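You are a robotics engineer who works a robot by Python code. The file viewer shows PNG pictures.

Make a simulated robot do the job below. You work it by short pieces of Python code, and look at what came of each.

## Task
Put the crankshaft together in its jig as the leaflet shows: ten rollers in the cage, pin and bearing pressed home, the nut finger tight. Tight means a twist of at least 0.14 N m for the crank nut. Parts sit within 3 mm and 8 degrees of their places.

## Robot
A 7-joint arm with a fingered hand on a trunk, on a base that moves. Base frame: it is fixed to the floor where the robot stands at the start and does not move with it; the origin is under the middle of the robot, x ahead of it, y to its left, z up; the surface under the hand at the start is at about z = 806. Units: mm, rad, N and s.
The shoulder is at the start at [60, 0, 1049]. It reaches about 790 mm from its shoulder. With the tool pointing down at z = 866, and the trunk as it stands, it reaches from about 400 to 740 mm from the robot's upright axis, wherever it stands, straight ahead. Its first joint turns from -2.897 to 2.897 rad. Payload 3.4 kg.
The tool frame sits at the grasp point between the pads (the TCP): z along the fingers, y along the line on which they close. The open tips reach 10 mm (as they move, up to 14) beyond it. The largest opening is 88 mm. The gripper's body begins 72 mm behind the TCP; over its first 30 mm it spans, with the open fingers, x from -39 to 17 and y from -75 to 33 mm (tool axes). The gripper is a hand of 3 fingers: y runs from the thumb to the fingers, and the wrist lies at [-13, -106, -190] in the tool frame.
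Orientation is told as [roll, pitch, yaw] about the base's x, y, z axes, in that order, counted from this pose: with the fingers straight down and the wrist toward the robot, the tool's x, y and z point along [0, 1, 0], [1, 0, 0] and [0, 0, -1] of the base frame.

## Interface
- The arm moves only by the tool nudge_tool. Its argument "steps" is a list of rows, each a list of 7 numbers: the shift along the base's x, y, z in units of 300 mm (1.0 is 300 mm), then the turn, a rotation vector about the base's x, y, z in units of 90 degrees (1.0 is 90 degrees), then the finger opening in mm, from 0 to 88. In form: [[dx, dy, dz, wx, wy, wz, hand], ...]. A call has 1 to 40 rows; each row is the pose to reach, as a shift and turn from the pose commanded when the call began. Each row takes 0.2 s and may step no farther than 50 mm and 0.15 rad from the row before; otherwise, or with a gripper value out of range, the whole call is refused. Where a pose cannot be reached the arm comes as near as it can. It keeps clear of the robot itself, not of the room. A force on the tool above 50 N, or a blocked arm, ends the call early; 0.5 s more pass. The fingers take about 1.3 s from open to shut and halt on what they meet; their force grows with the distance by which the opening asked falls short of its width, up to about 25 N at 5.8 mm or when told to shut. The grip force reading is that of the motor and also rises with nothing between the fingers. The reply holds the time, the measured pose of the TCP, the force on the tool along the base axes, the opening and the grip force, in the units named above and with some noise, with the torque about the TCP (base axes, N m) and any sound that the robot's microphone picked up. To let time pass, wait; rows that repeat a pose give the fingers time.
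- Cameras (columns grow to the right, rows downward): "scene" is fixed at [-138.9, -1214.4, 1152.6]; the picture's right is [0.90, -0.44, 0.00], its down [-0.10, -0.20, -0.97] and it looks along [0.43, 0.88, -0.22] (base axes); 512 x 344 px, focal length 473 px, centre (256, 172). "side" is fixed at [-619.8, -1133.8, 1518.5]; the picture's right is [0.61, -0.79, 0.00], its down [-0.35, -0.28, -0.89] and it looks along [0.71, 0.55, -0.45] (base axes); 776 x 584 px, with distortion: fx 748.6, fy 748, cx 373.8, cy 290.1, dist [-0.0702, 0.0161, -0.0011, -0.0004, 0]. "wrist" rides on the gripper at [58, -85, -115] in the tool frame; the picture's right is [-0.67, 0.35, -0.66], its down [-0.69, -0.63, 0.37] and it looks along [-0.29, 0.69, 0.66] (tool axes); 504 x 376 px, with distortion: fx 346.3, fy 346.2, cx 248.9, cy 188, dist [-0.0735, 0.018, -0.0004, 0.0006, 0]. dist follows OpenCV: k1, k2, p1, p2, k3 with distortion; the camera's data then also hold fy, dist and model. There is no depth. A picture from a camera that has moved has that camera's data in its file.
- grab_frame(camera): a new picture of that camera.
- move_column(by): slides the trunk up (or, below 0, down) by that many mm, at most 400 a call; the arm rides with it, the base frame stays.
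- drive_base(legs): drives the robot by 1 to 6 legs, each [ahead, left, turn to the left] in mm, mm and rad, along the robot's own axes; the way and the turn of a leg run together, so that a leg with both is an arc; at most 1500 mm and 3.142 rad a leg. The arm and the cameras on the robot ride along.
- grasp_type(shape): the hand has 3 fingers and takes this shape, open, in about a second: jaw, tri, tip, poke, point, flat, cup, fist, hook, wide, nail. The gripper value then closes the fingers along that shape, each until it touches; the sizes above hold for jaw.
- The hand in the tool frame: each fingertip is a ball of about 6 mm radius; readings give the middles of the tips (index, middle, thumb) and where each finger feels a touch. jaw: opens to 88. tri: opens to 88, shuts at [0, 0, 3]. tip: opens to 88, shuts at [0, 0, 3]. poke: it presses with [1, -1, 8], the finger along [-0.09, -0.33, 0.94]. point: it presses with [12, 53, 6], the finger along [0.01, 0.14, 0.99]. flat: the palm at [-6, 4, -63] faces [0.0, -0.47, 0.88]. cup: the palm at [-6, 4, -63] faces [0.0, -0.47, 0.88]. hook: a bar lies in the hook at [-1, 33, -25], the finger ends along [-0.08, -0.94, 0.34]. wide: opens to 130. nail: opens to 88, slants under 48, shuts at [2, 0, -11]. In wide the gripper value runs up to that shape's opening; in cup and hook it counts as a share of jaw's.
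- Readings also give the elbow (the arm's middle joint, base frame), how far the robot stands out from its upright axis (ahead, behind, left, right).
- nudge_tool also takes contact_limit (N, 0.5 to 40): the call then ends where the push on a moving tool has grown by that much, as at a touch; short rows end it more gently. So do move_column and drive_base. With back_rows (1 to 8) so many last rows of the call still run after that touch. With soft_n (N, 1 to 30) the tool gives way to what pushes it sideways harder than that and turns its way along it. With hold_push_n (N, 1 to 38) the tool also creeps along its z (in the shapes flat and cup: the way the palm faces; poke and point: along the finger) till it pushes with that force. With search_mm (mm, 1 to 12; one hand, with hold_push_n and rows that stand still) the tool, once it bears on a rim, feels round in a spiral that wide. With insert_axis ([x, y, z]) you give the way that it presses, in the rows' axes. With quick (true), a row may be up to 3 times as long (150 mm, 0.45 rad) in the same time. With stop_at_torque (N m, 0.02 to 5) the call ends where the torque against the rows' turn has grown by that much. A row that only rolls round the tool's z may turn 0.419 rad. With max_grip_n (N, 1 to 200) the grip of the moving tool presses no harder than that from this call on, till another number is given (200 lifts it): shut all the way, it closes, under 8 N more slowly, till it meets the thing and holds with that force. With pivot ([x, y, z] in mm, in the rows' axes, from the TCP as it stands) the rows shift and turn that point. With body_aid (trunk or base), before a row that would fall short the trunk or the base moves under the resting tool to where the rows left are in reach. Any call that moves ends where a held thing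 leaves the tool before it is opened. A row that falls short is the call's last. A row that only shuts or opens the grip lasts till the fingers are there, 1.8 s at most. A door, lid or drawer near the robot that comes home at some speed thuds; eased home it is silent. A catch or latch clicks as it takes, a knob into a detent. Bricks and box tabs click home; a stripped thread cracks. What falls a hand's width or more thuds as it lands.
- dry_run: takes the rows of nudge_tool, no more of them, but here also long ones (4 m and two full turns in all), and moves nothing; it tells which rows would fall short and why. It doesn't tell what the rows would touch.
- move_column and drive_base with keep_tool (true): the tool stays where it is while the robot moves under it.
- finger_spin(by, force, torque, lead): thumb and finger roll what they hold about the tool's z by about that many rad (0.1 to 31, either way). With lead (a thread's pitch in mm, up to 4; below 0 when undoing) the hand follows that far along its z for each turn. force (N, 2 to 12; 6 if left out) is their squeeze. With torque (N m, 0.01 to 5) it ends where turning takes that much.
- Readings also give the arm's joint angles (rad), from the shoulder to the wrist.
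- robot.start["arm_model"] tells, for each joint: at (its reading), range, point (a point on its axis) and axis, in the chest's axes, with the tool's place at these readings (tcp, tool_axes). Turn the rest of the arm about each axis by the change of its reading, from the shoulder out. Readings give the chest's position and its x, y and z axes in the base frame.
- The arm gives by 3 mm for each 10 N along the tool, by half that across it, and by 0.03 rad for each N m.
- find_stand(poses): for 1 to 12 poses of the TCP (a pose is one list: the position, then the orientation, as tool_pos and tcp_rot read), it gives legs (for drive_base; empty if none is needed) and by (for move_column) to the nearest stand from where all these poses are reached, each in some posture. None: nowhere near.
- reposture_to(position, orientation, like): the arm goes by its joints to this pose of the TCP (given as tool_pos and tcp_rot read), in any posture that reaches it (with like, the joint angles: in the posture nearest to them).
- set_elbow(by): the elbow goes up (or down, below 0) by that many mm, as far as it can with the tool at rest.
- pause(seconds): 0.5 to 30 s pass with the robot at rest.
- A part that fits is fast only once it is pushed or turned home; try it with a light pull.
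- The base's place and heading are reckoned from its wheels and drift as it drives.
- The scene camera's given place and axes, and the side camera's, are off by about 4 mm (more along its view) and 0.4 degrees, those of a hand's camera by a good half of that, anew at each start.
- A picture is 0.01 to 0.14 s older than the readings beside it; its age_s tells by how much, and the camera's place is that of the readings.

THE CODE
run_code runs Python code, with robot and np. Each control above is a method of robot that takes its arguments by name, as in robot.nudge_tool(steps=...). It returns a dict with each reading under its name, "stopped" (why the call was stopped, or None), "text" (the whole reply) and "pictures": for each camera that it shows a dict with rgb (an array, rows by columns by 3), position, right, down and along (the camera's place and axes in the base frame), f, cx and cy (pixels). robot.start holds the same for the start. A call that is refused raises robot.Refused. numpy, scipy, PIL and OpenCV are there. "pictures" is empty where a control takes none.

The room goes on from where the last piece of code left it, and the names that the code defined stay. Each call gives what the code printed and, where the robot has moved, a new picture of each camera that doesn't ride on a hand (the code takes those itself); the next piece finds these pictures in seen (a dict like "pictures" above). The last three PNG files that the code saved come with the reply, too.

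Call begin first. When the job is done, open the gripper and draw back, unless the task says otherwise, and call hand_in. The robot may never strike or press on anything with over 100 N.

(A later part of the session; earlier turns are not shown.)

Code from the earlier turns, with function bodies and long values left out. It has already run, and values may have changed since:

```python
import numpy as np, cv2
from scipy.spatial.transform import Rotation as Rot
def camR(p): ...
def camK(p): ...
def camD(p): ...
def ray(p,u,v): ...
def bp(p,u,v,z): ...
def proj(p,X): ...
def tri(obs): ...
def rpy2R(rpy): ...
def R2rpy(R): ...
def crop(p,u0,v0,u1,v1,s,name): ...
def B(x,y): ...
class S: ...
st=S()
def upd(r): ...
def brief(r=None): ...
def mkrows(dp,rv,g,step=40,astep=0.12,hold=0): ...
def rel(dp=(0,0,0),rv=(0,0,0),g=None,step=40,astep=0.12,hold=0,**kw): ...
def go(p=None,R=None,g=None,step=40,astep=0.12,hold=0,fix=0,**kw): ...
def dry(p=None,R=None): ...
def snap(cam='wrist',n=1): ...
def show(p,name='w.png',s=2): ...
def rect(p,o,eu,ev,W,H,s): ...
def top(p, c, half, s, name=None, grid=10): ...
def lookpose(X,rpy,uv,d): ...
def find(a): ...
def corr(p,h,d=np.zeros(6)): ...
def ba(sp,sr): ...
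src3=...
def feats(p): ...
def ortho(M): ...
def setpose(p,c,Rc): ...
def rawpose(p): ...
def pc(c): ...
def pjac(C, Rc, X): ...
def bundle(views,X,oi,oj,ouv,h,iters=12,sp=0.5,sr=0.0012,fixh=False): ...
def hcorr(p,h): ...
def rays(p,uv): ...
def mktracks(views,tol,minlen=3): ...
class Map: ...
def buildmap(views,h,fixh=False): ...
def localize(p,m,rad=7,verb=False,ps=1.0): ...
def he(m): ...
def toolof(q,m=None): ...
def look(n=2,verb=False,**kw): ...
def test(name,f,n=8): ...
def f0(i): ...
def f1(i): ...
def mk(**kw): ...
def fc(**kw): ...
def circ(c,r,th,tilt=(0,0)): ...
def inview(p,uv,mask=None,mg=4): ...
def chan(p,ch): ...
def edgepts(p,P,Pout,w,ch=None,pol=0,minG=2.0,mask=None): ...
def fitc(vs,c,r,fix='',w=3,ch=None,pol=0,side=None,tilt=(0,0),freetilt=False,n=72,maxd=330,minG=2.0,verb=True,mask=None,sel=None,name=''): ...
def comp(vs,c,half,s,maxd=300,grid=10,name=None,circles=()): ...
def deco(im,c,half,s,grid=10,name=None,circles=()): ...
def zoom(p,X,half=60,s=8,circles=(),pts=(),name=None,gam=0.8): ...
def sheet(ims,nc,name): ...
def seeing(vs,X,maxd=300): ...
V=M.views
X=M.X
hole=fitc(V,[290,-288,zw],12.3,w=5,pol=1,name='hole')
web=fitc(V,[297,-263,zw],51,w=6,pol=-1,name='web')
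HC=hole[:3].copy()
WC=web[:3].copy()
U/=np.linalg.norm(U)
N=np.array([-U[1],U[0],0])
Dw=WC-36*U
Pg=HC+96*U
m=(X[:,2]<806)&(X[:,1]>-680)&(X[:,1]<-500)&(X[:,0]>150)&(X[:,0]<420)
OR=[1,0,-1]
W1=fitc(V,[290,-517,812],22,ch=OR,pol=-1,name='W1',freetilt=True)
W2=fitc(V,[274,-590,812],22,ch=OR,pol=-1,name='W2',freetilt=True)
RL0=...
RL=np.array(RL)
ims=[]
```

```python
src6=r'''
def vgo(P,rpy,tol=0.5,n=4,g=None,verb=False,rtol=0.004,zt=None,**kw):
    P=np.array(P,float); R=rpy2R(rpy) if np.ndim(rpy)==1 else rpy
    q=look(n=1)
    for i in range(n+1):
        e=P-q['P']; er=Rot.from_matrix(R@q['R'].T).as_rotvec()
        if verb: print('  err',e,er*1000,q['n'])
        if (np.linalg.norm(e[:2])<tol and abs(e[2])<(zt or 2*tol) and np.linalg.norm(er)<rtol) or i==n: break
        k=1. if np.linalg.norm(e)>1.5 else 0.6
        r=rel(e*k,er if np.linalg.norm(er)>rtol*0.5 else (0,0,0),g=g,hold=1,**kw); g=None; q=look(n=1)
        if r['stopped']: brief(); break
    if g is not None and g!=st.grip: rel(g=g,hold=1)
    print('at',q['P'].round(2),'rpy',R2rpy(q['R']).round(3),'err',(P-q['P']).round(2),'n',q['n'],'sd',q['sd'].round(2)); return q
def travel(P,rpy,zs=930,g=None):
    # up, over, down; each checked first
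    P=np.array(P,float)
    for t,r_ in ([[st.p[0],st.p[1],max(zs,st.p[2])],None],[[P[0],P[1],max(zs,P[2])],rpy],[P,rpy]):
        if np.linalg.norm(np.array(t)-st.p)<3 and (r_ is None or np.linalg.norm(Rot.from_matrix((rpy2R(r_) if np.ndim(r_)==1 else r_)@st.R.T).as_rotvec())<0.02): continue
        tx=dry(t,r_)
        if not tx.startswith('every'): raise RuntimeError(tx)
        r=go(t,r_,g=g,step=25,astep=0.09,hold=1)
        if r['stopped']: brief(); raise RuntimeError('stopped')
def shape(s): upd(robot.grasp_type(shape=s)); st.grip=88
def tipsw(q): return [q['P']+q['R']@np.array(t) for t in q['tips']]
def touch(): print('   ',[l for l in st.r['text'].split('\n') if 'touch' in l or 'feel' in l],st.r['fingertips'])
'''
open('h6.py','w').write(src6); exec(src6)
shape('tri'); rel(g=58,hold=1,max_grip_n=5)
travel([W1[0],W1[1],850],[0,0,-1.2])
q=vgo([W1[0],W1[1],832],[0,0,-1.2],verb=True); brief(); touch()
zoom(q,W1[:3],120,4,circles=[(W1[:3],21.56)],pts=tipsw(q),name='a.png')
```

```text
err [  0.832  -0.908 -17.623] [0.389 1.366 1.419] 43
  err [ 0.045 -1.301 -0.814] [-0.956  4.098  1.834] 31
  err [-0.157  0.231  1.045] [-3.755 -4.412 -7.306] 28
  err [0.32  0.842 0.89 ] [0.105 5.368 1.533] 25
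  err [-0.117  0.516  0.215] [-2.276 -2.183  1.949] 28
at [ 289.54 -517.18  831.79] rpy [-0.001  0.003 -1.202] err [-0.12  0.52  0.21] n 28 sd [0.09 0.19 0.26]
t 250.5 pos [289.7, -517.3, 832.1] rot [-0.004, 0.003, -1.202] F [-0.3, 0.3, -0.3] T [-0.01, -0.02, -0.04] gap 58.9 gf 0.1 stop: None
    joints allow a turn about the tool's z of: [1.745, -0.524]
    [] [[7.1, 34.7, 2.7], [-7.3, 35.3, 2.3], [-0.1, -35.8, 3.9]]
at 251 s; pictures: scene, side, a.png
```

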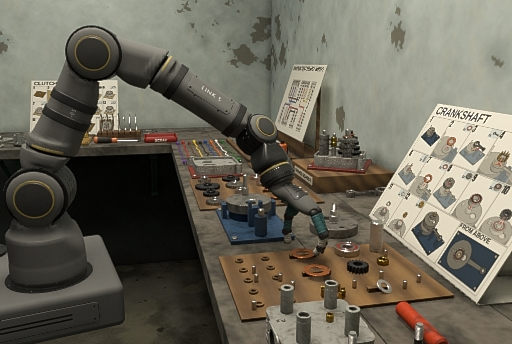

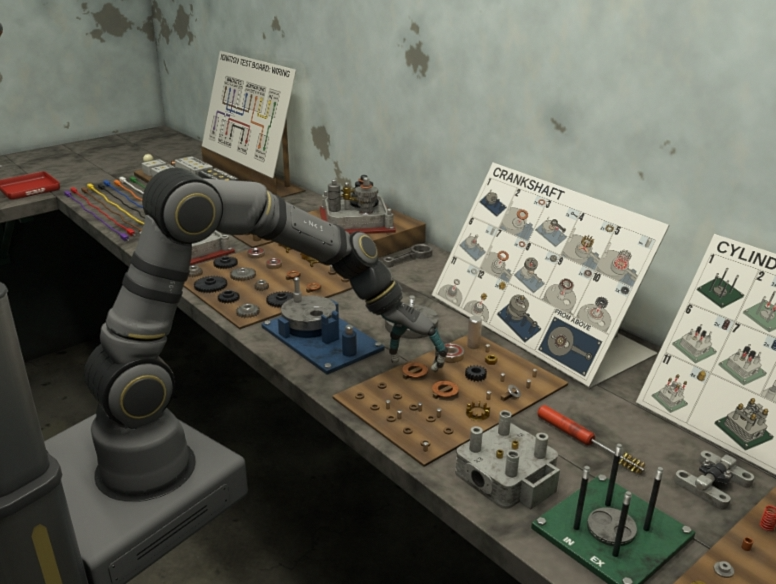

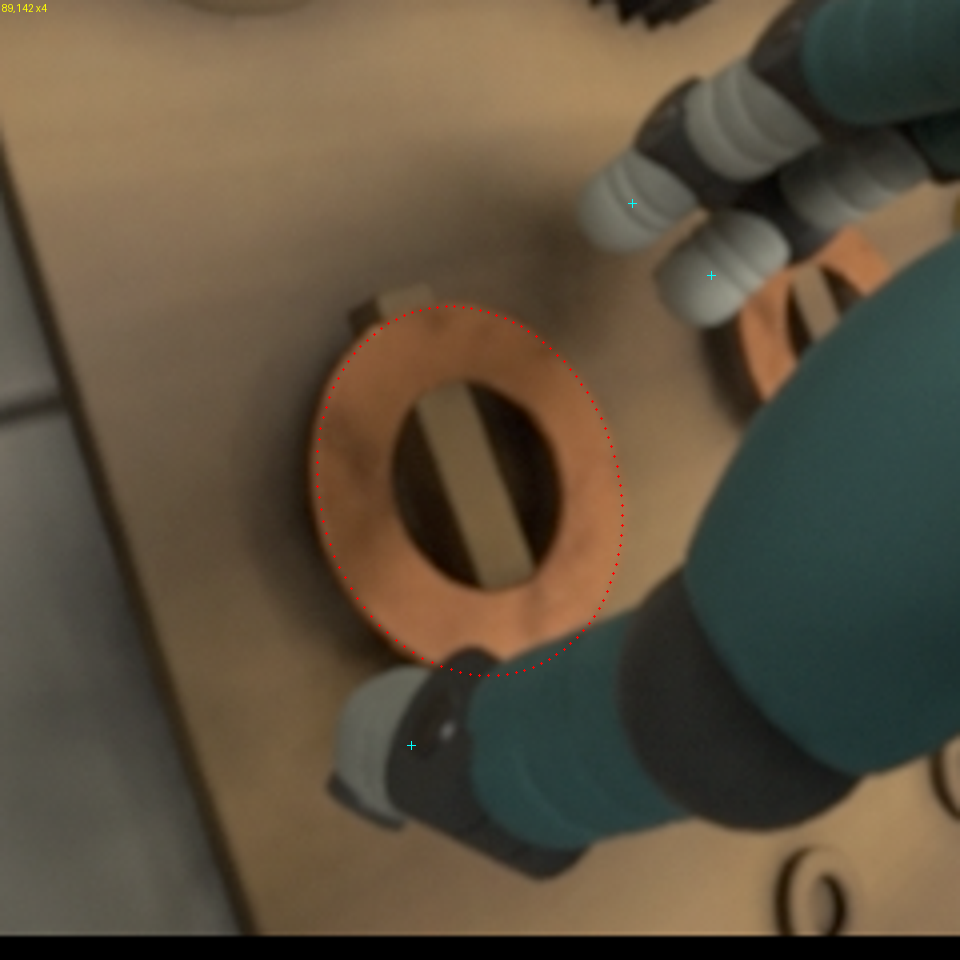

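```python
src6=src6.replace('rtol=0.004','rtol=0.012').replace('er if np.linalg.norm(er)>rtol*0.5','er if np.linalg.norm(er)>rtol'); exec(src6)
src3=src3.replace('rad=7,verb=False,ps=1.0','rad=7,verb=False,ps=0.7').replace('1/(0.003*ps)','1/(0.002*ps)'); exec(src3)
q=vgo([W1[0],W1[1],816.3],[0,0,-1.2],contact_limit=3,zt=0.5); brief()
a=zoom(q,W1[:3],90,4,circles=[(W1[:3],21.56)],pts=tipsw(q))
rel(g=0,hold=1,max_grip_n=5); brief(); touch(); q=look()
b=zoom(q,W1[:3],90,4,circles=[(W1[:3],21.56)],pts=tipsw(q)); sheet([a,b],2,'a.png')
```

```text
at [ 289.78 -516.51  816.3 ] rpy [-0.005  0.005 -1.202] err [-0.35 -0.15 -0.  ] n 14 sd [0.14 0.41 0.32]
t 252.2 pos [289.7, -516.5, 816.5] rot [-0.004, 0.005, -1.202] F [-0.3, 0.4, -0.5] T [-0.02, -0.02, 0.0] gap 58.9 gf 0.0 stop: None
    joints allow a turn about the tool's z of: [1.92, -0.524]
t 254.7 pos [289.6, -516.9, 816.6] rot [-0.004, 0.004, -1.204] F [-0.13, -0.16, 0.22] T [0.02, -0.02, 0.0] gap 16.7 gf 3.4 stop: None
    touch: [-, [-4.4, 2.5, 4.0], -] | joints allow a turn about the tool's z of: [1.92, -0.524]
    ['touch: [-, [-4.4, 2.5, 4.0], -]'] [[7.3, 16.4, 4.3], [-7.7, 6.1, 3.8], [-0.1, -19.7, 3.3]]
at 255 s; pictures: scene, side, a.png
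```

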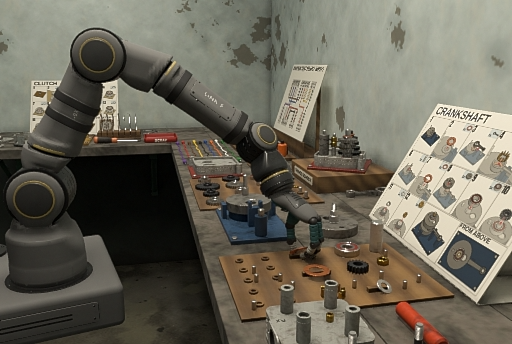

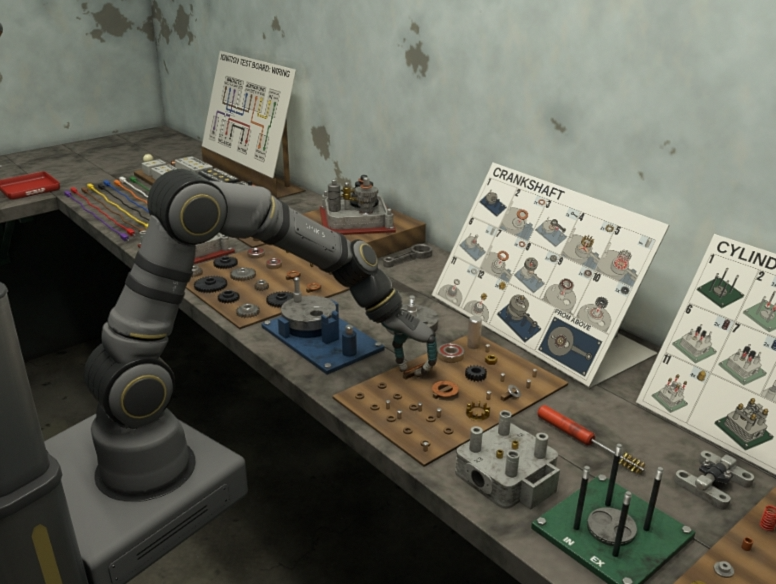

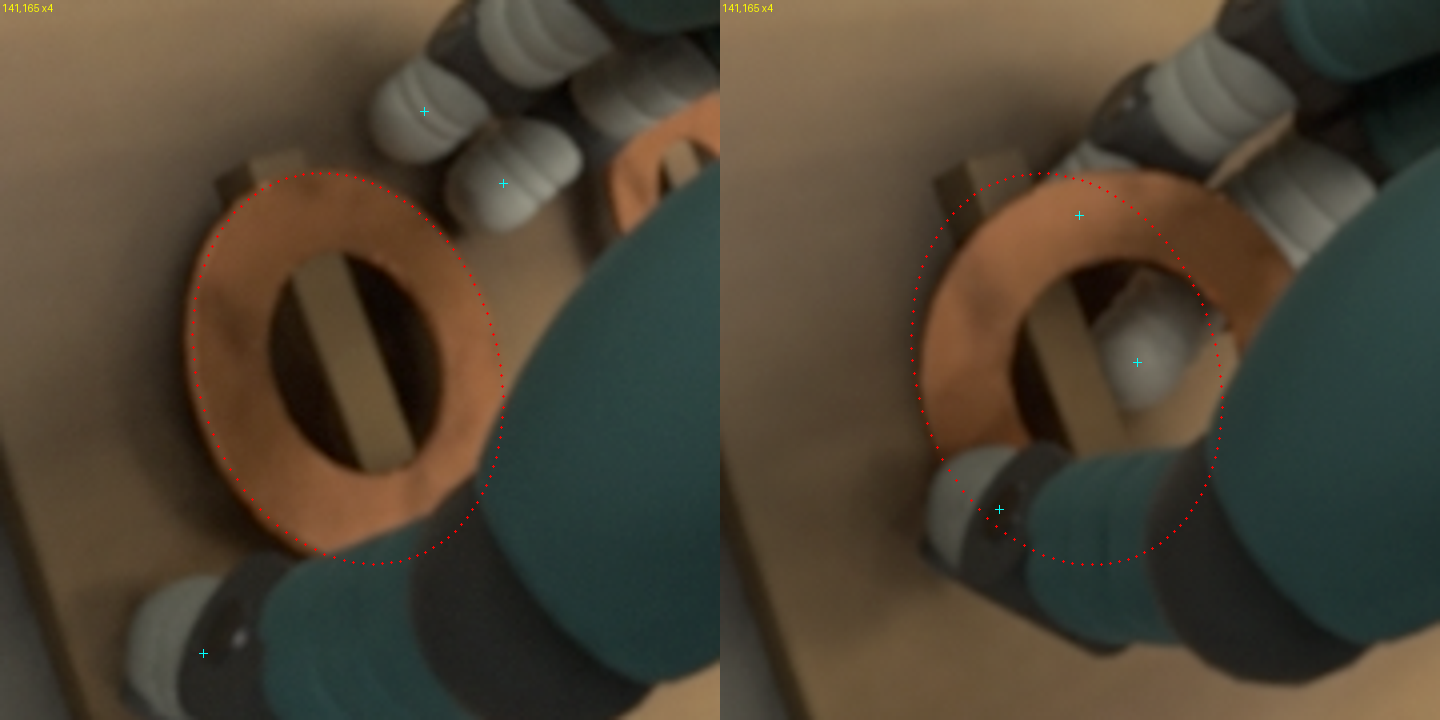

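```python
ims=[]
for g in [24,32,40,48,58]:
    rel(g=g,hold=1); q=look(n=1); ims.append(zoom(q,W1[:3],90,2.6,circles=[(W1[:3],21.56)],pts=tipsw(q))); brief()
sheet(ims,3,'a.png')
```

```text
t 255.7 pos [289.8, -516.4, 816.5] rot [-0.005, 0.005, -1.202] F [-0.02, -0.64, 0.21] T [-0.02, -0.01, -0.02] gap 24.1 gf 0.1 stop: None
    joints allow a turn about the tool's z of: [1.92, -0.524]
t 256.5 pos [289.7, -516.6, 816.5] rot [-0.003, 0.005, -1.203] F [0.24, 0.06, -0.14] T [0.01, 0.0, 0.0] gap 30.9 gf 0.1 stop: None
    joints allow a turn about the tool's z of: [1.92, -0.524]
t 257.3 pos [289.7, -516.6, 816.6] rot [-0.003, 0.005, -1.203] F [0.27, 0.04, 0.12] T [0.05, 0.02, -0.02] gap 38.8 gf 0.0 stop: None
    joints allow a turn about the tool's z of: [1.92, -0.524]
t 258.3 pos [289.7, -516.5, 816.5] rot [-0.003, 0.005, -1.203] F [-0.14, 0.19, 0.08] T [-0.02, -0.01, 0.0] gap 46.5 gf 0.1 stop: None
    joints allow a turn about the tool's z of: [1.92, -0.524]
t 259.3 pos [289.7, -516.6, 816.5] rot [-0.003, 0.005, -1.203] F [-0.08, -0.01, -0.04] T [0.03, 0.0, 0.0] gap 57.6 gf 0.1 stop: None
    joints allow a turn about the tool's z of: [1.92, -0.524]
at 259 s; pictures: scene, side, a.png
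```

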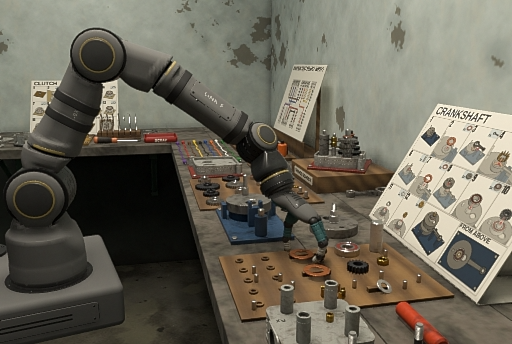

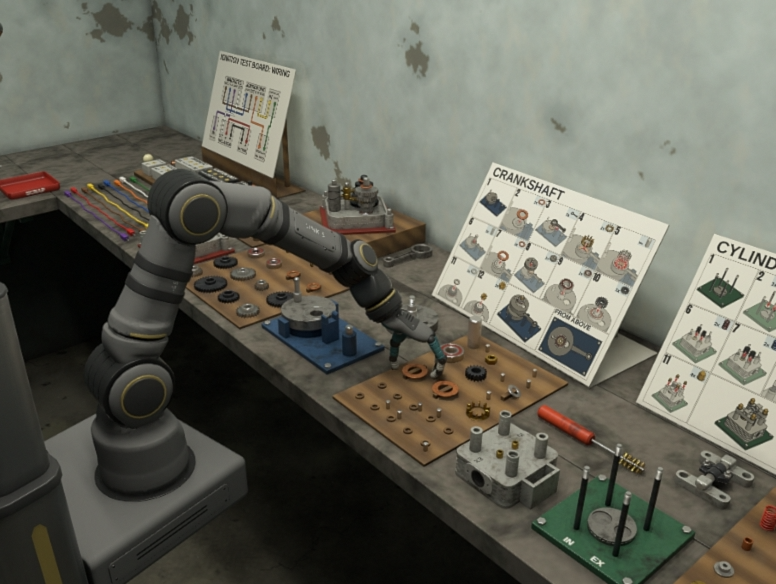

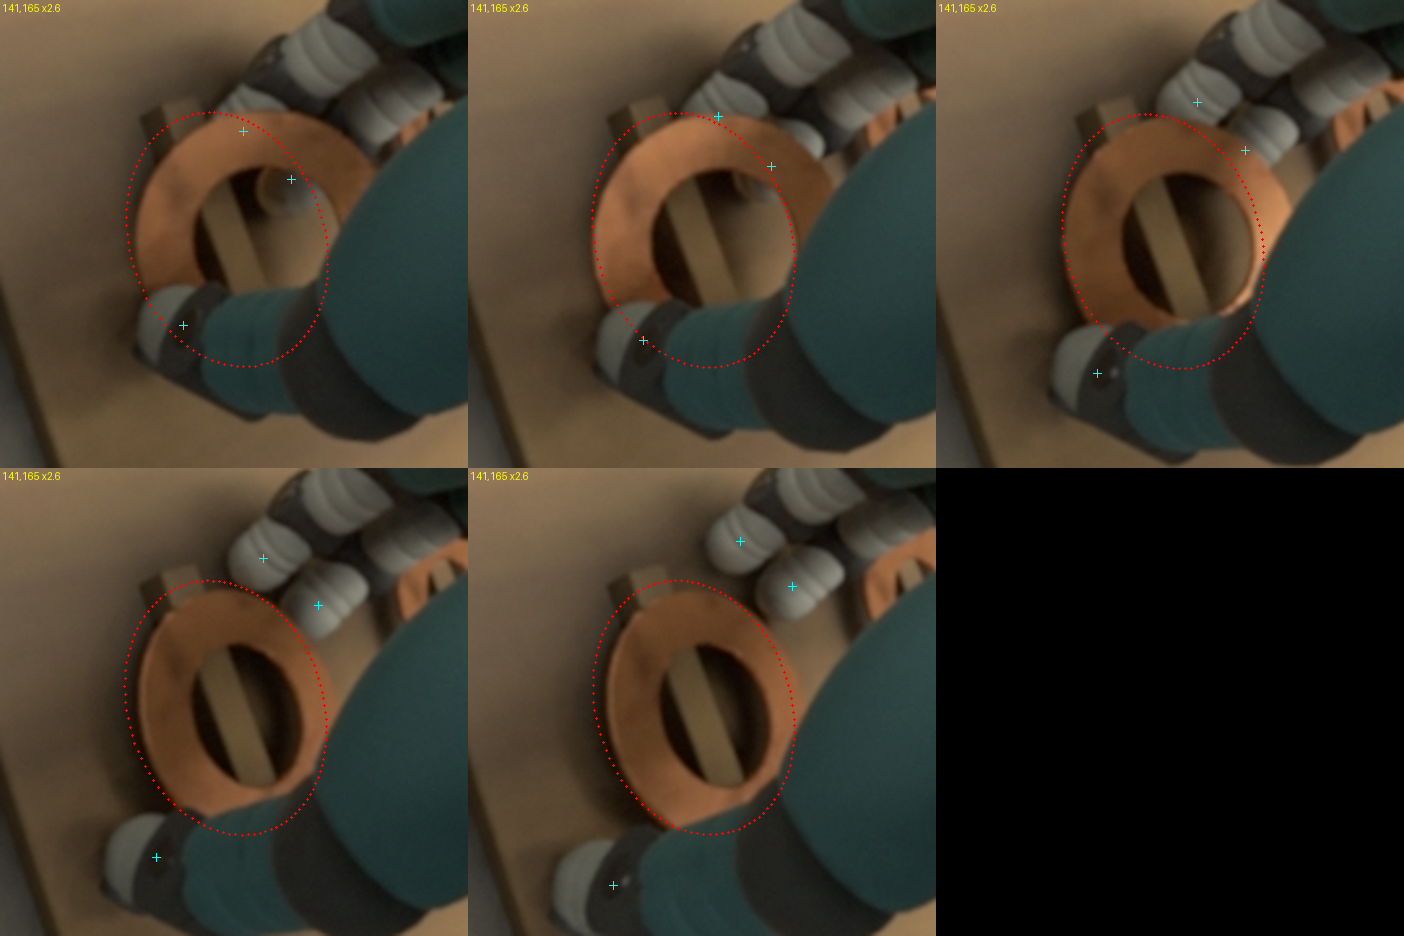

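```python
rel([0,0,25],hold=1); qa=look(n=3)
go([W1[0]-25,W1[1]-10,865],[0,0,-0.5],hold=1); qb=look(n=3)
Wn=fitc([qa,qb],W1[:3]+[0,-2,-1],21.56,fix='r',w=8,ch=OR,pol=-1,freetilt=True,tilt=(0.3,0),name='W1 now')
sheet([zoom(q,Wn[:3],80,4,circles=[(Wn[:3],21.56,Wn[4:]),(Wn[:3],12.7,Wn[4:])]) for q in (qa,qb)],2,'a.png')
# touch a free spot of the board
shape('tip'); rel(g=44,hold=1)
travel([240,-545,825],[0,0,-1.2],zs=860)
rel([0,0,-20],step=1,contact_limit=1.5); brief(); touch(); q=look(verb=True); print(q['P'])
upd(robot.pause(seconds=1)); brief()
rel([0,0,25]); 
```

```text
W1 now c [ 286.59 -518.6   813.29] r 21.56 tilt [-0.018 -0.012] views 2 n 90 med 0.16
t 270.3 pos [239.7, -544.1, 815.4] rot [-0.004, -0.001, -1.195] F [-0.9, -1.0, 2.4] T [-0.05, 0.01, -0.04] gap 43.6 gf 0.1 stop: stopped in row 12: the force on the tool changed by as much as was asked; the commanded pose now lies on the row's line, as far along as the tool got
    touch: [[2.7, 29.7, 10.2], -, -] | joints allow a turn about the tool's z of: [2.443, -0.349] | stopped in row 12: the force on the tool changed by as much as was asked; the commanded pose now lies on the row's line, as far along as the tool got
    ['touch: [[2.7, 29.7, 10.2], -, -]'] [[0.3, 27.8, 2.7], [-7.9, -3.3, -39.0], [-0.4, -30.4, 1.2]]
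loc n 15 / 28 med 0.52 d [-1.288 -0.103 -0.625] [-2.415  0.548  0.888] sd tcp [0.189 0.336 0.32 ]
[ 239.422 -544.481  815.189]
t 271.3 pos [239.7, -544.1, 815.4] rot [-0.004, -0.001, -1.193] F [0.15, 0.17, 0.6] T [0.0, 0.01, 0.03] gap 44.4 gf 0.0 stop: None
    touch: [[2.1, 30.8, 10.6], -, -]
at 272 s; pictures: scene, side, a.png
```

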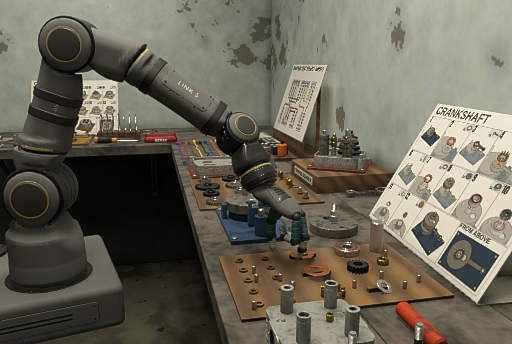

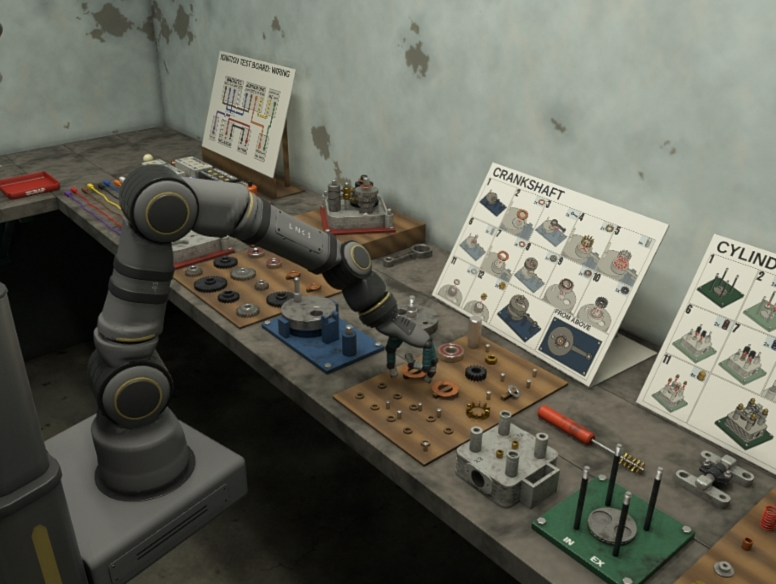

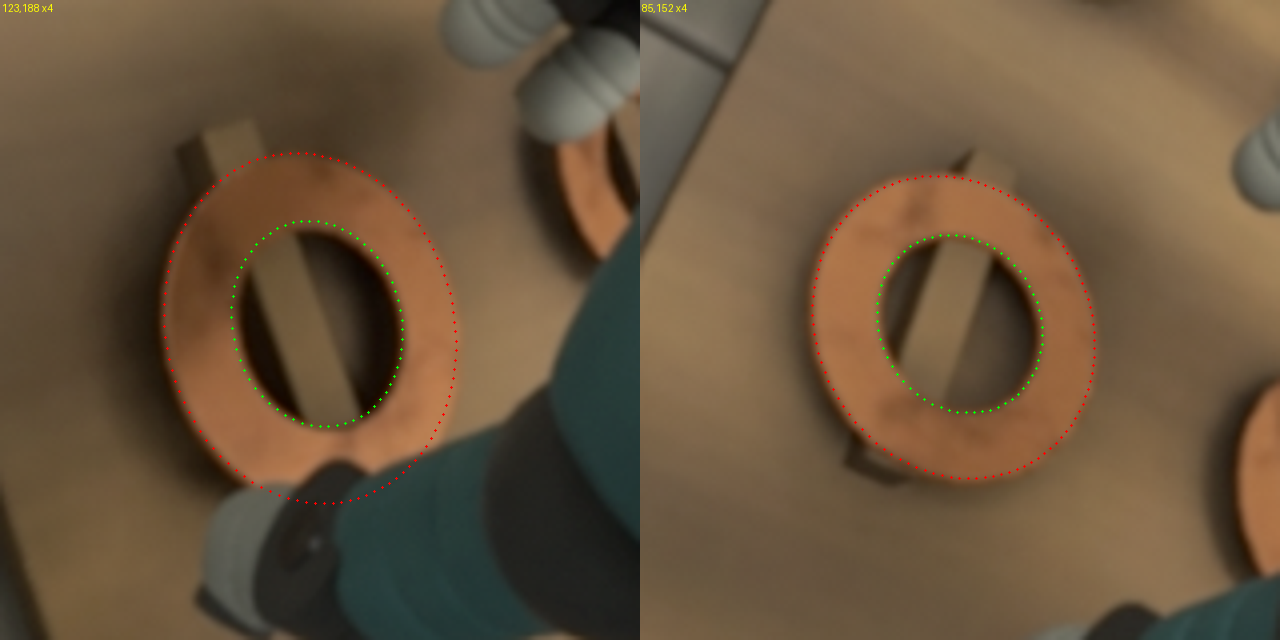

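```python
shape('jaw'); rel(g=56,hold=1,max_grip_n=4)
yaw=-1.35
Rg=rpy2R([0,0,yaw]); Pg_=np.array([Wn[0],Wn[1],818.2])-Rg@np.array([-1,0.3,0])
travel(Pg_+[0,0,15],[0,0,yaw],zs=845)
q=vgo(Pg_,[0,0,yaw],contact_limit=3,zt=0.4)
ims=[]
for g in [49,45,42]:
    rel(g=g,hold=1); q=look(n=1); ims.append(zoom(q,Wn[:3],80,3.2,circles=[(Wn[:3],21.56)],pts=tipsw(q))); brief(); touch()
sheet(ims,3,'a.png')
```

```text
at [ 286.82 -518.46  818.43] rpy [-0.    -0.002 -1.348] err [ 0.69  0.37 -0.23] n 8 sd [0.19 0.39 0.34]
t 281.5 pos [286.9, -518.3, 819.0] rot [0.001, -0.003, -1.348] F [-0.18, 0.1, -0.04] T [0.0, -0.01, 0.06] gap 48.7 gf 0.0 stop: None
    joints allow a turn about the tool's z of: [1.745, -0.698]
    [] [[4.8, 30.1, 3.7], [-8.2, 31.4, 3.2], [0.8, -30.4, 2.1]]
t 282.4 pos [286.9, -518.3, 819.0] rot [0.001, -0.003, -1.348] F [-0.12, -0.31, 0.1] T [-0.03, -0.06, 0.01] gap 44.9 gf 0.1 stop: None
    joints allow a turn about the tool's z of: [1.745, -0.698]
    [] [[6.6, 27.9, 4.1], [-9.1, 27.6, 3.7], [-0.1, -28.9, 1.9]]
t 283.2 pos [286.9, -518.4, 819.0] rot [0.001, -0.003, -1.348] F [-0.14, 0.0, 0.28] T [0.0, 0.01, 0.02] gap 43.0 gf 0.0 stop: None
    joints allow a turn about the tool's z of: [1.745, -0.698]
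    [] [[5.5, 26.7, 3.3], [-9.7, 26.9, 3.3], [0.1, -27.5, 2.8]]
at 283 s; pictures: scene, side, a.png
```

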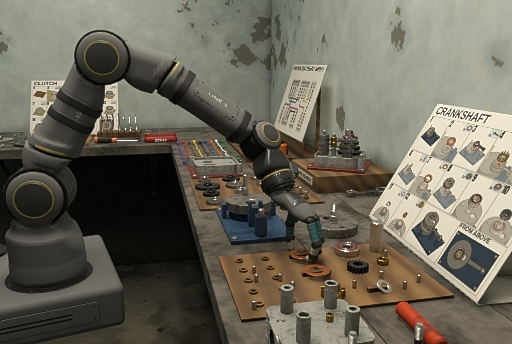

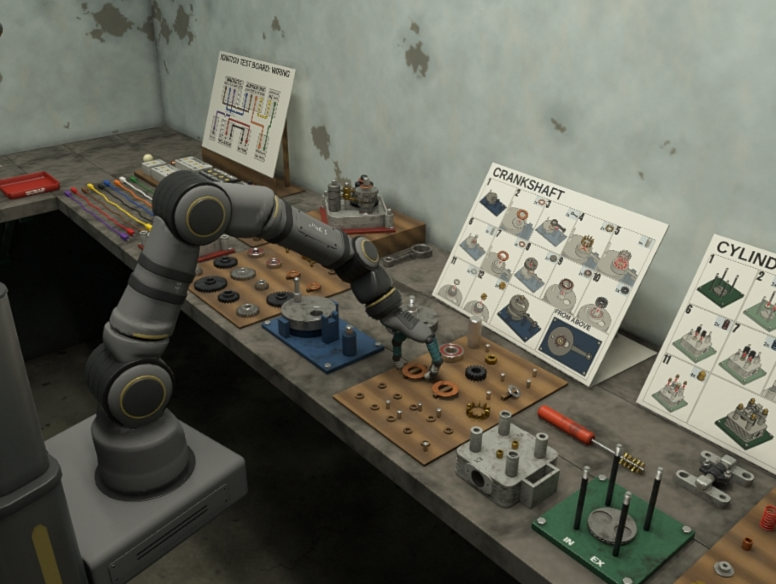

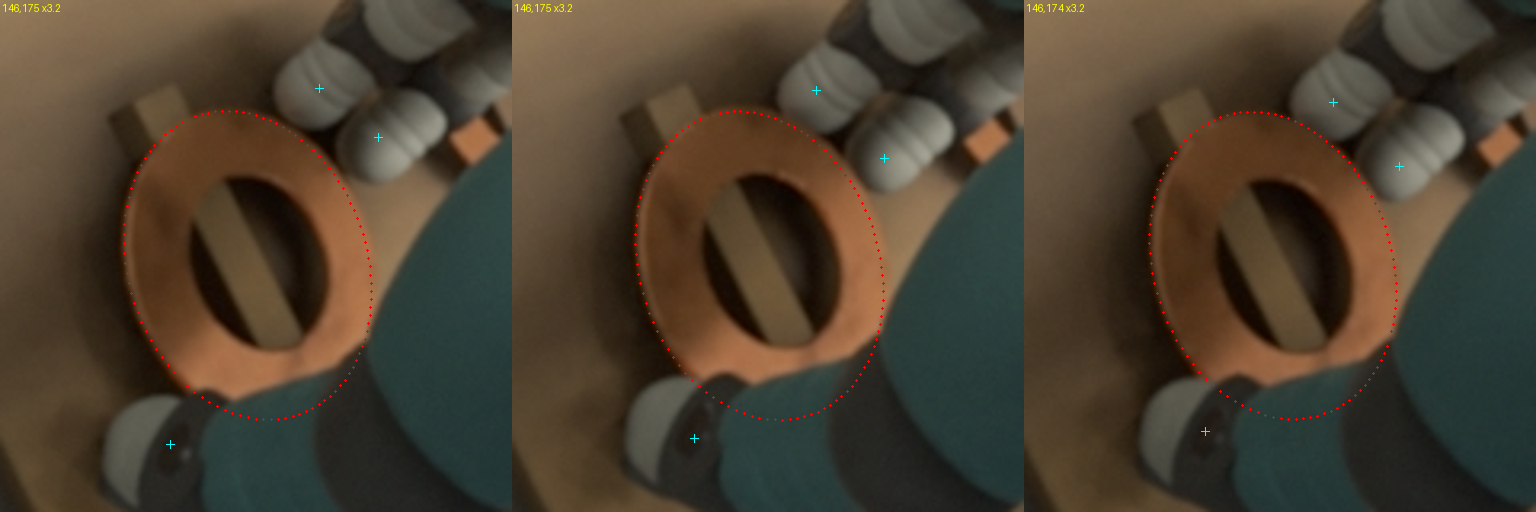

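```python
ims=[]
for g in [39]:
    rel(g=g,hold=1); q=look(n=2); ims.append(zoom(q,Wn[:3],80,5,circles=[(Wn[:3],21.56)],pts=tipsw(q))); brief(); touch()
sheet(ims,1,'a.png')
```

```text
t 284.6 pos [286.9, -518.3, 818.9] rot [0.001, -0.003, -1.348] F [0.06, 0.06, 0.52] T [0.02, 0.0, -0.01] gap 38.3 gf 0.1 stop: stopped in row 2: the held thing left the tool; the commanded pose is now the measured one
    joints allow a turn about the tool's z of: [1.745, -0.698] | stopped in row 2: the held thing left the tool; the commanded pose is now the measured one
    [] [[5.3, 25.6, 4.2], [-8.3, 24.8, 3.1], [0.5, -26.0, 2.7]]
at 285 s; pictures: scene, side, a.png
```

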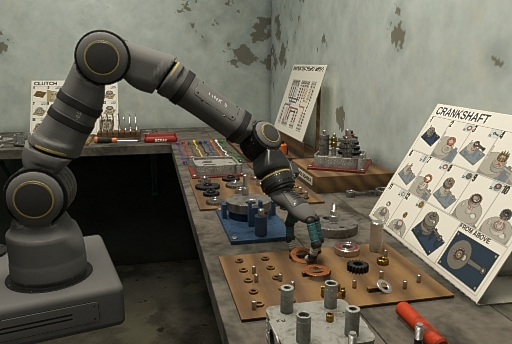

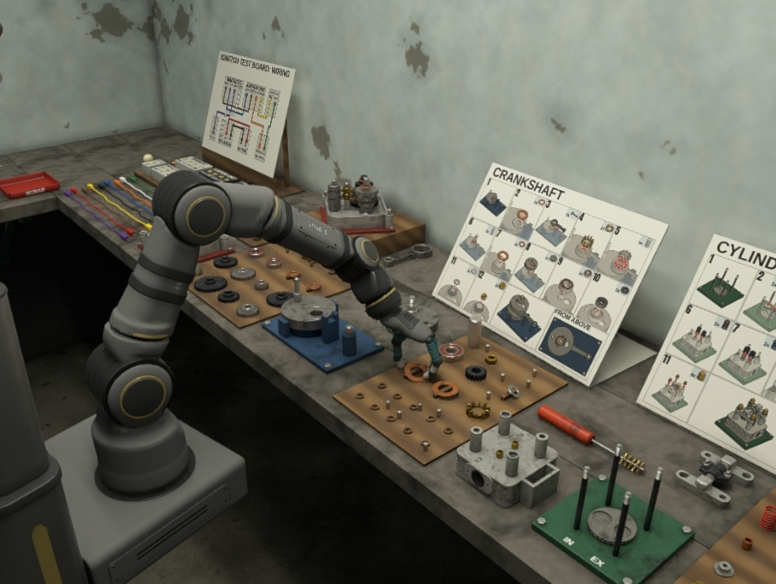

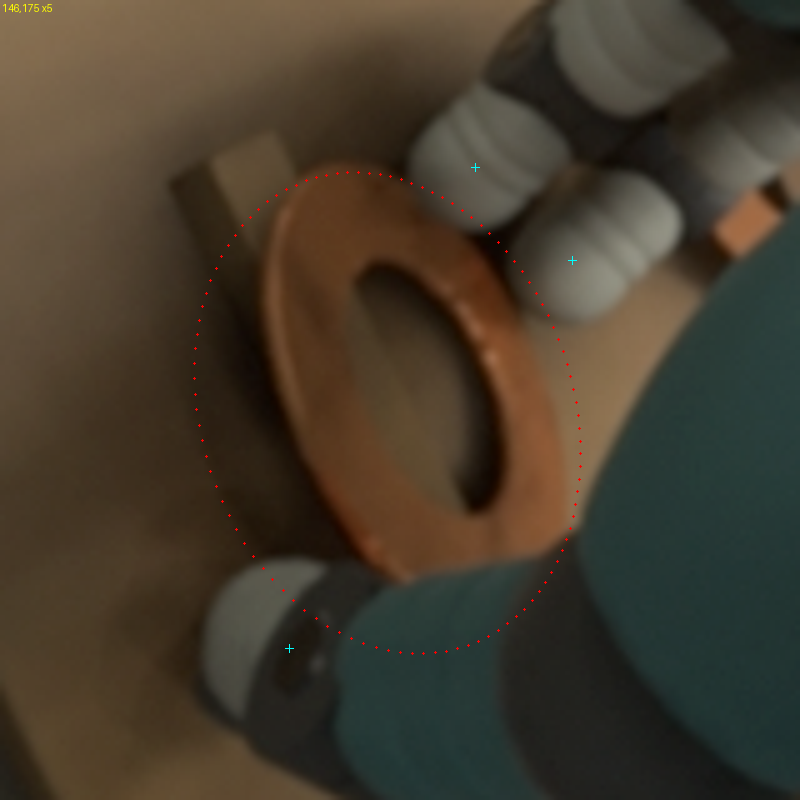

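```python
rel(g=56,hold=1); rel([0,0,30],hold=1); qa=look(n=3)
go([W1[0]-25,W1[1]-20,865],[0,0,-0.4],hold=1); qb=look(n=3)
Wn=fitc([qa,qb],W1[:3]+[-3,-3,-1],21.56,fix='r',w=8,ch=OR,pol=-1,freetilt=True,tilt=(0.35,-0.08),name='W1 now')
sheet([zoom(q,Wn[:3],80,4,circles=[(Wn[:3],21.56,Wn[4:]),(Wn[:3],12.7,Wn[4:])]) for q in (qa,qb)],2,'a.png')
```

```text
W1 now c [ 286.1  -522.58  812.68] r 21.56 tilt [ 0.306 -0.07 ] views 2 n 103 med 0.12
at 289 s; pictures: scene, side, a.png
```

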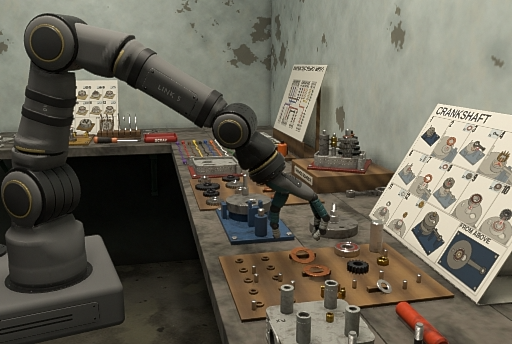

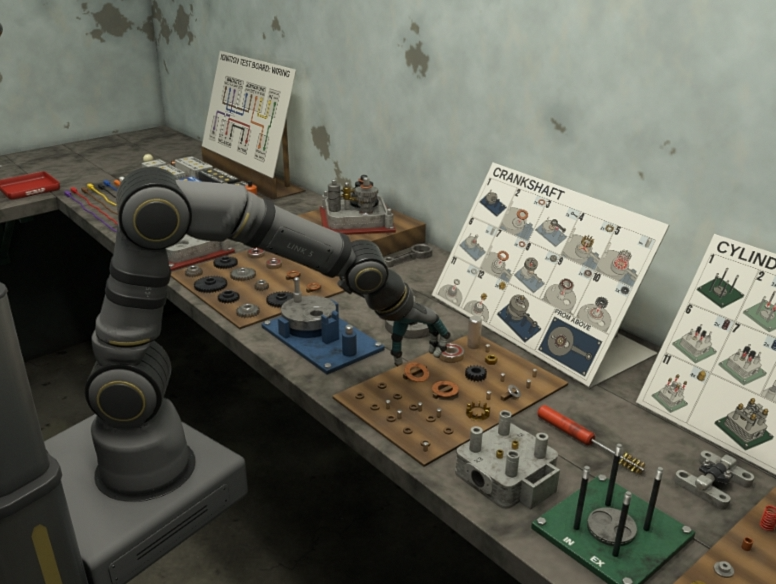

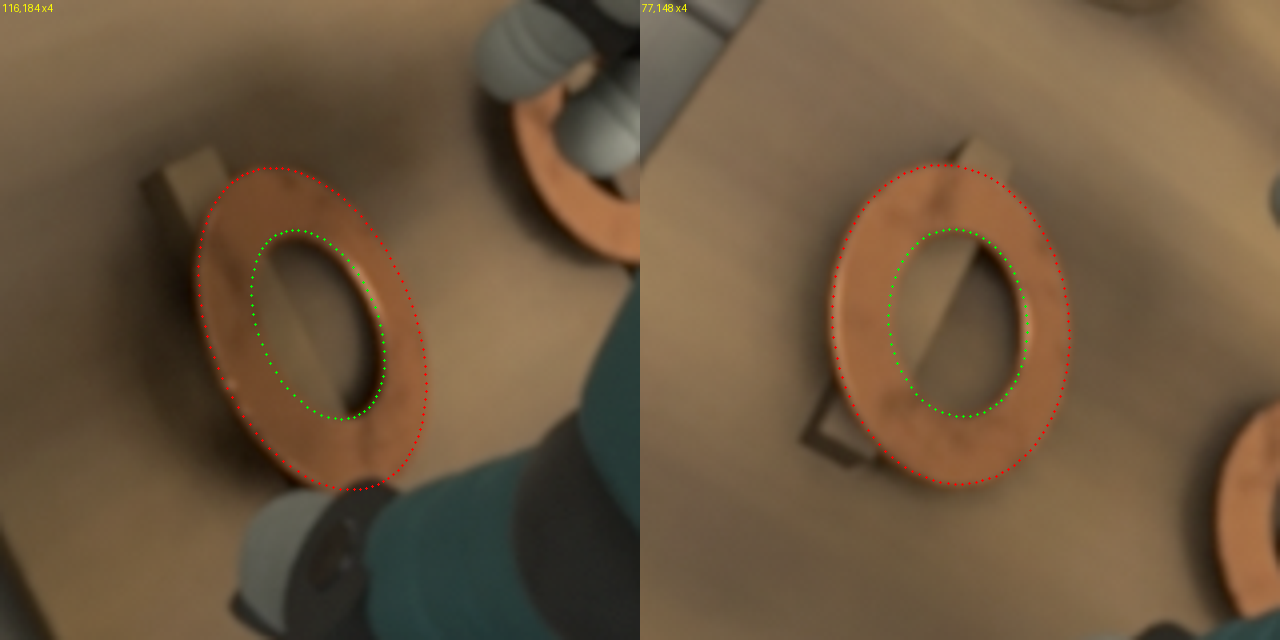

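```python
go([290,-530,870],[0,0,-1.14]); shape('poke'); brief(); touch()
yaw=-1.14; Rg=rpy2R([0,0,yaw]); tp=np.array(st.r['fingertips'][0])
ball=np.array([Wn[0],Wn[1],0])+4.8*U+[0,0,822]
q=vgo(ball-Rg@tp,[0,0,yaw],contact_limit=3); touch()
zoom(q,Wn[:3],100,4,circles=[(Wn[:3],21.56,Wn[4:]),(Wn[:3],12.7,Wn[4:])],pts=tipsw(q)+[ball-[0,0,11]],name='a.png')
```

```text
t 292.4 pos [292.0, -531.4, 869.2] rot [0.005, -0.001, -1.141] F [0.1, -0.3, -0.1] T [-0.05, -0.01, -0.01] gap 0.0 gf 0.0 stop: None
    [] [[1.3, 6.7, 3.8], [-7.9, -3.6, -34.6], [10.1, 1.8, -32.0]]
at [ 280.74 -521.94  825.02] rpy [ 0.004  0.    -1.142] err [0.3  0.23 0.78] n 40 sd [0.16 0.34 0.3 ]
    [] [[2.3, -0.5, 2.2], [-7.4, -2.6, -39.6], [5.0, -2.7, -33.2]]
at 295 s; pictures: scene, side, a.png
```

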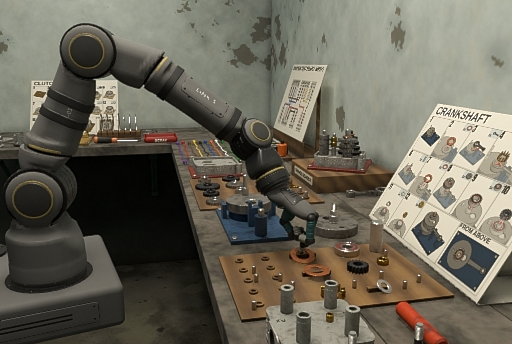

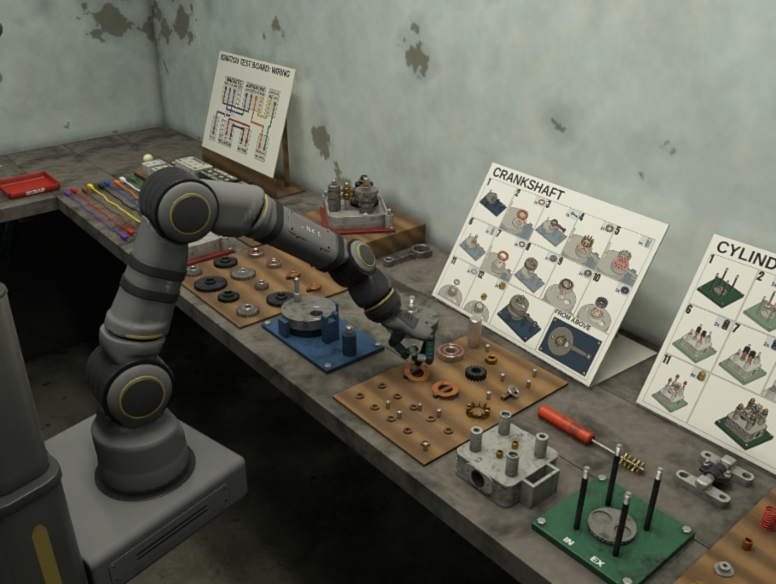

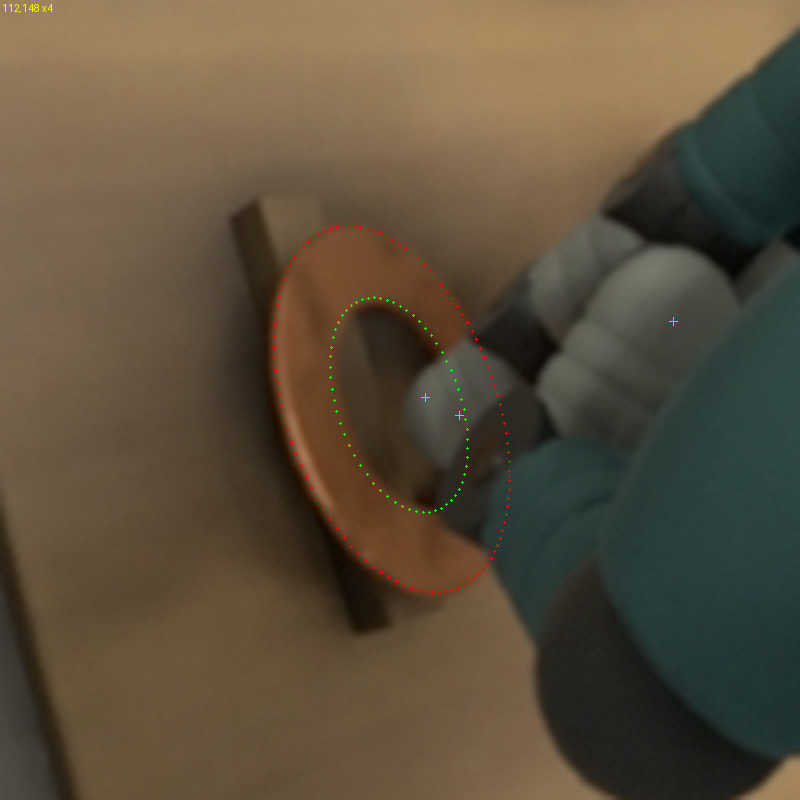

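```python
tp=np.array([1.8,0,2.6])
q=vgo(ball-Rg@tp,[0,0,yaw],contact_limit=3)
rel([0,0,-14],step=0.7,contact_limit=1.2); brief(); q=look(); print(q['P'])
a=zoom(q,Wn[:3],100,3.5,circles=[(Wn[:3],21.56,Wn[4:])],pts=tipsw(q))
if q['P'][2]<816:
    rel([0,0,0.7]); d=np.array([np.cos(yaw),np.sin(yaw),0])
    rel(d*34,step=3,contact_limit=4); brief(); q=look()
b=zoom(q,[299,-551,806],100,3.5,circles=[([299,-551,806],21.56)],pts=tipsw(q)); sheet([a,b],2,'a.png')
```

```text
at [ 283.28 -527.06  825.34] rpy [ 0.003  0.002 -1.142] err [ 0.1  -0.95 -0.74] n 40 sd [0.13 0.35 0.31]
t 302.0 pos [283.1, -527.1, 815.3] rot [0.005, -0.001, -1.141] F [0.1, -0.2, 1.5] T [0.04, 0.0, 0.02] gap 0.0 gf 0.1 stop: stopped in row 17: the force on the tool changed by as much as was asked; the commanded pose now lies on the row's line, as far along as the tool got
    touch: [[4.6, 4.5, 9.2], -, -] | joints allow a turn about the tool's z of: [1.92, -0.524] | stopped in row 17: the force on the tool changed by as much as was asked; the commanded pose now lies on the row's line, as far along as the tool got
[ 282.743 -527.059  815.152]
t 305.8 pos [300.7, -557.5, 818.3] rot [0.005, -0.001, -1.142] F [0.7, 0.1, 0.0] T [0.02, -0.01, -0.01] gap 0.0 gf 0.0 stop: None
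    joints allow a turn about the tool's z of: [1.745, -2.793]
at 306 s; pictures: scene, side, a.png
```

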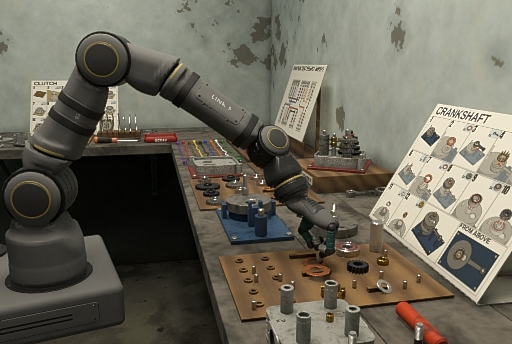

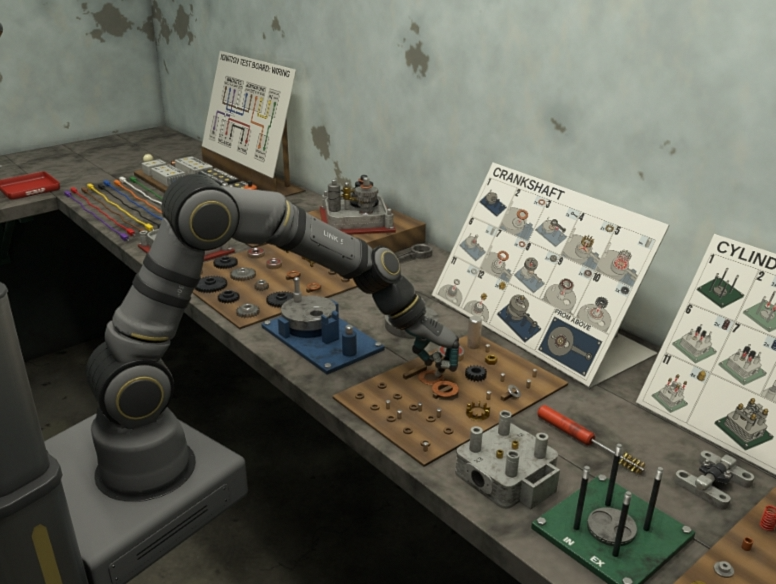

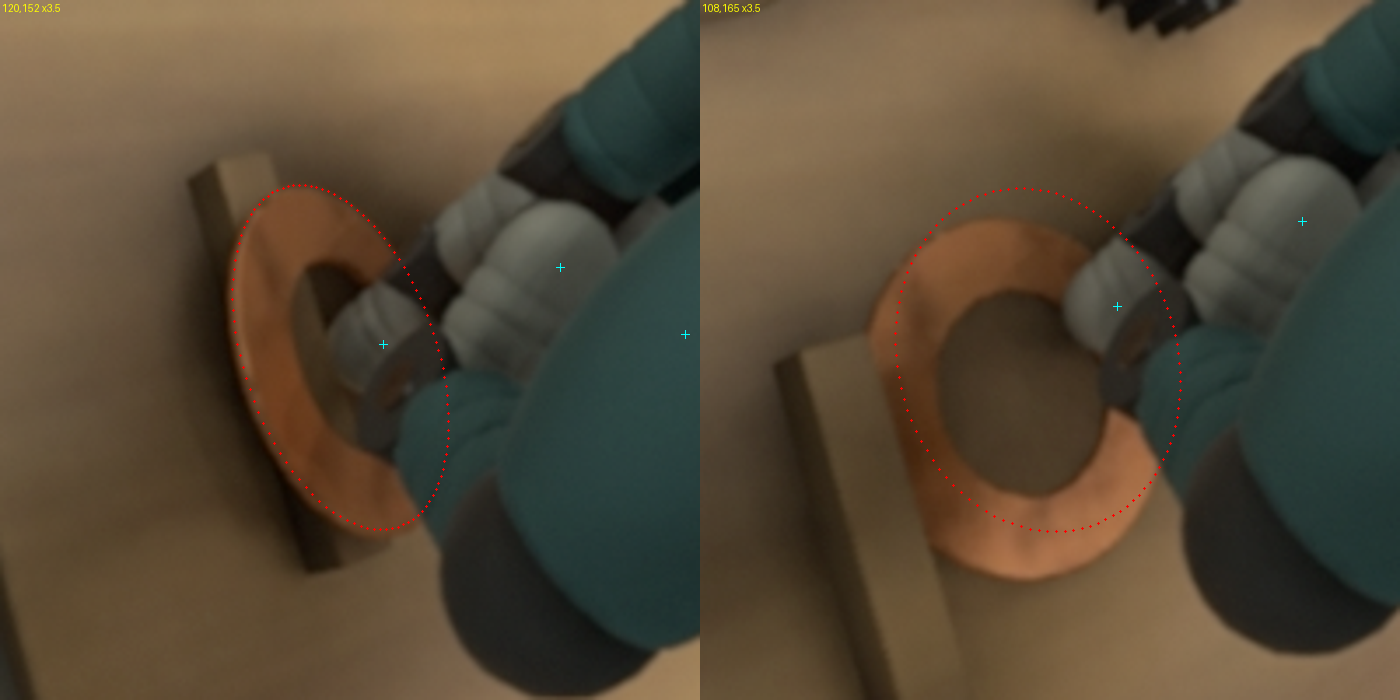

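```python
rel([0,0,30],hold=1); shape('nail'); rel(g=48,hold=2); qa=look(n=3)
go([270,-560,865],[0,0,-0.25],hold=1); qb=look(n=3)
Wn=fitc([qb],[292,-545,806.1],21.56,fix='rz',w=8,ch=OR,pol=-1,name='W1 now'); fitc([qa,qb],Wn[:3],12.7,w=2,ch=OR,pol=1,name='in')
zoom(qb,Wn[:3],100,4,circles=[(Wn[:3],21.56,Wn[4:]),(Wn[:3],12.7,Wn[4:])],name='a.png'); brief(); touch()
```

```text
W1 now c [ 296.94 -545.31  806.1 ] r 21.56  views 1 n 72 med 0.16
in c [ 296.66 -545.1   806.27] r 12.79  views 2 n 119 med 0.16
t 311.8 pos [271.7, -559.0, 865.9] rot [-0.004, 0.002, -0.246] F [0.6, -0.4, -0.3] T [-0.03, -0.02, 0.04] gap 48.5 gf 0.1 stop: None
    joints allow a turn about the tool's z of: [0.175, -1.92]
    [] [[0.1, 30.5, -9.3], [-8.7, -2.7, -39.7], [-0.2, -29.6, -11.3]]
at 312 s; pictures: scene, side, a.png
```

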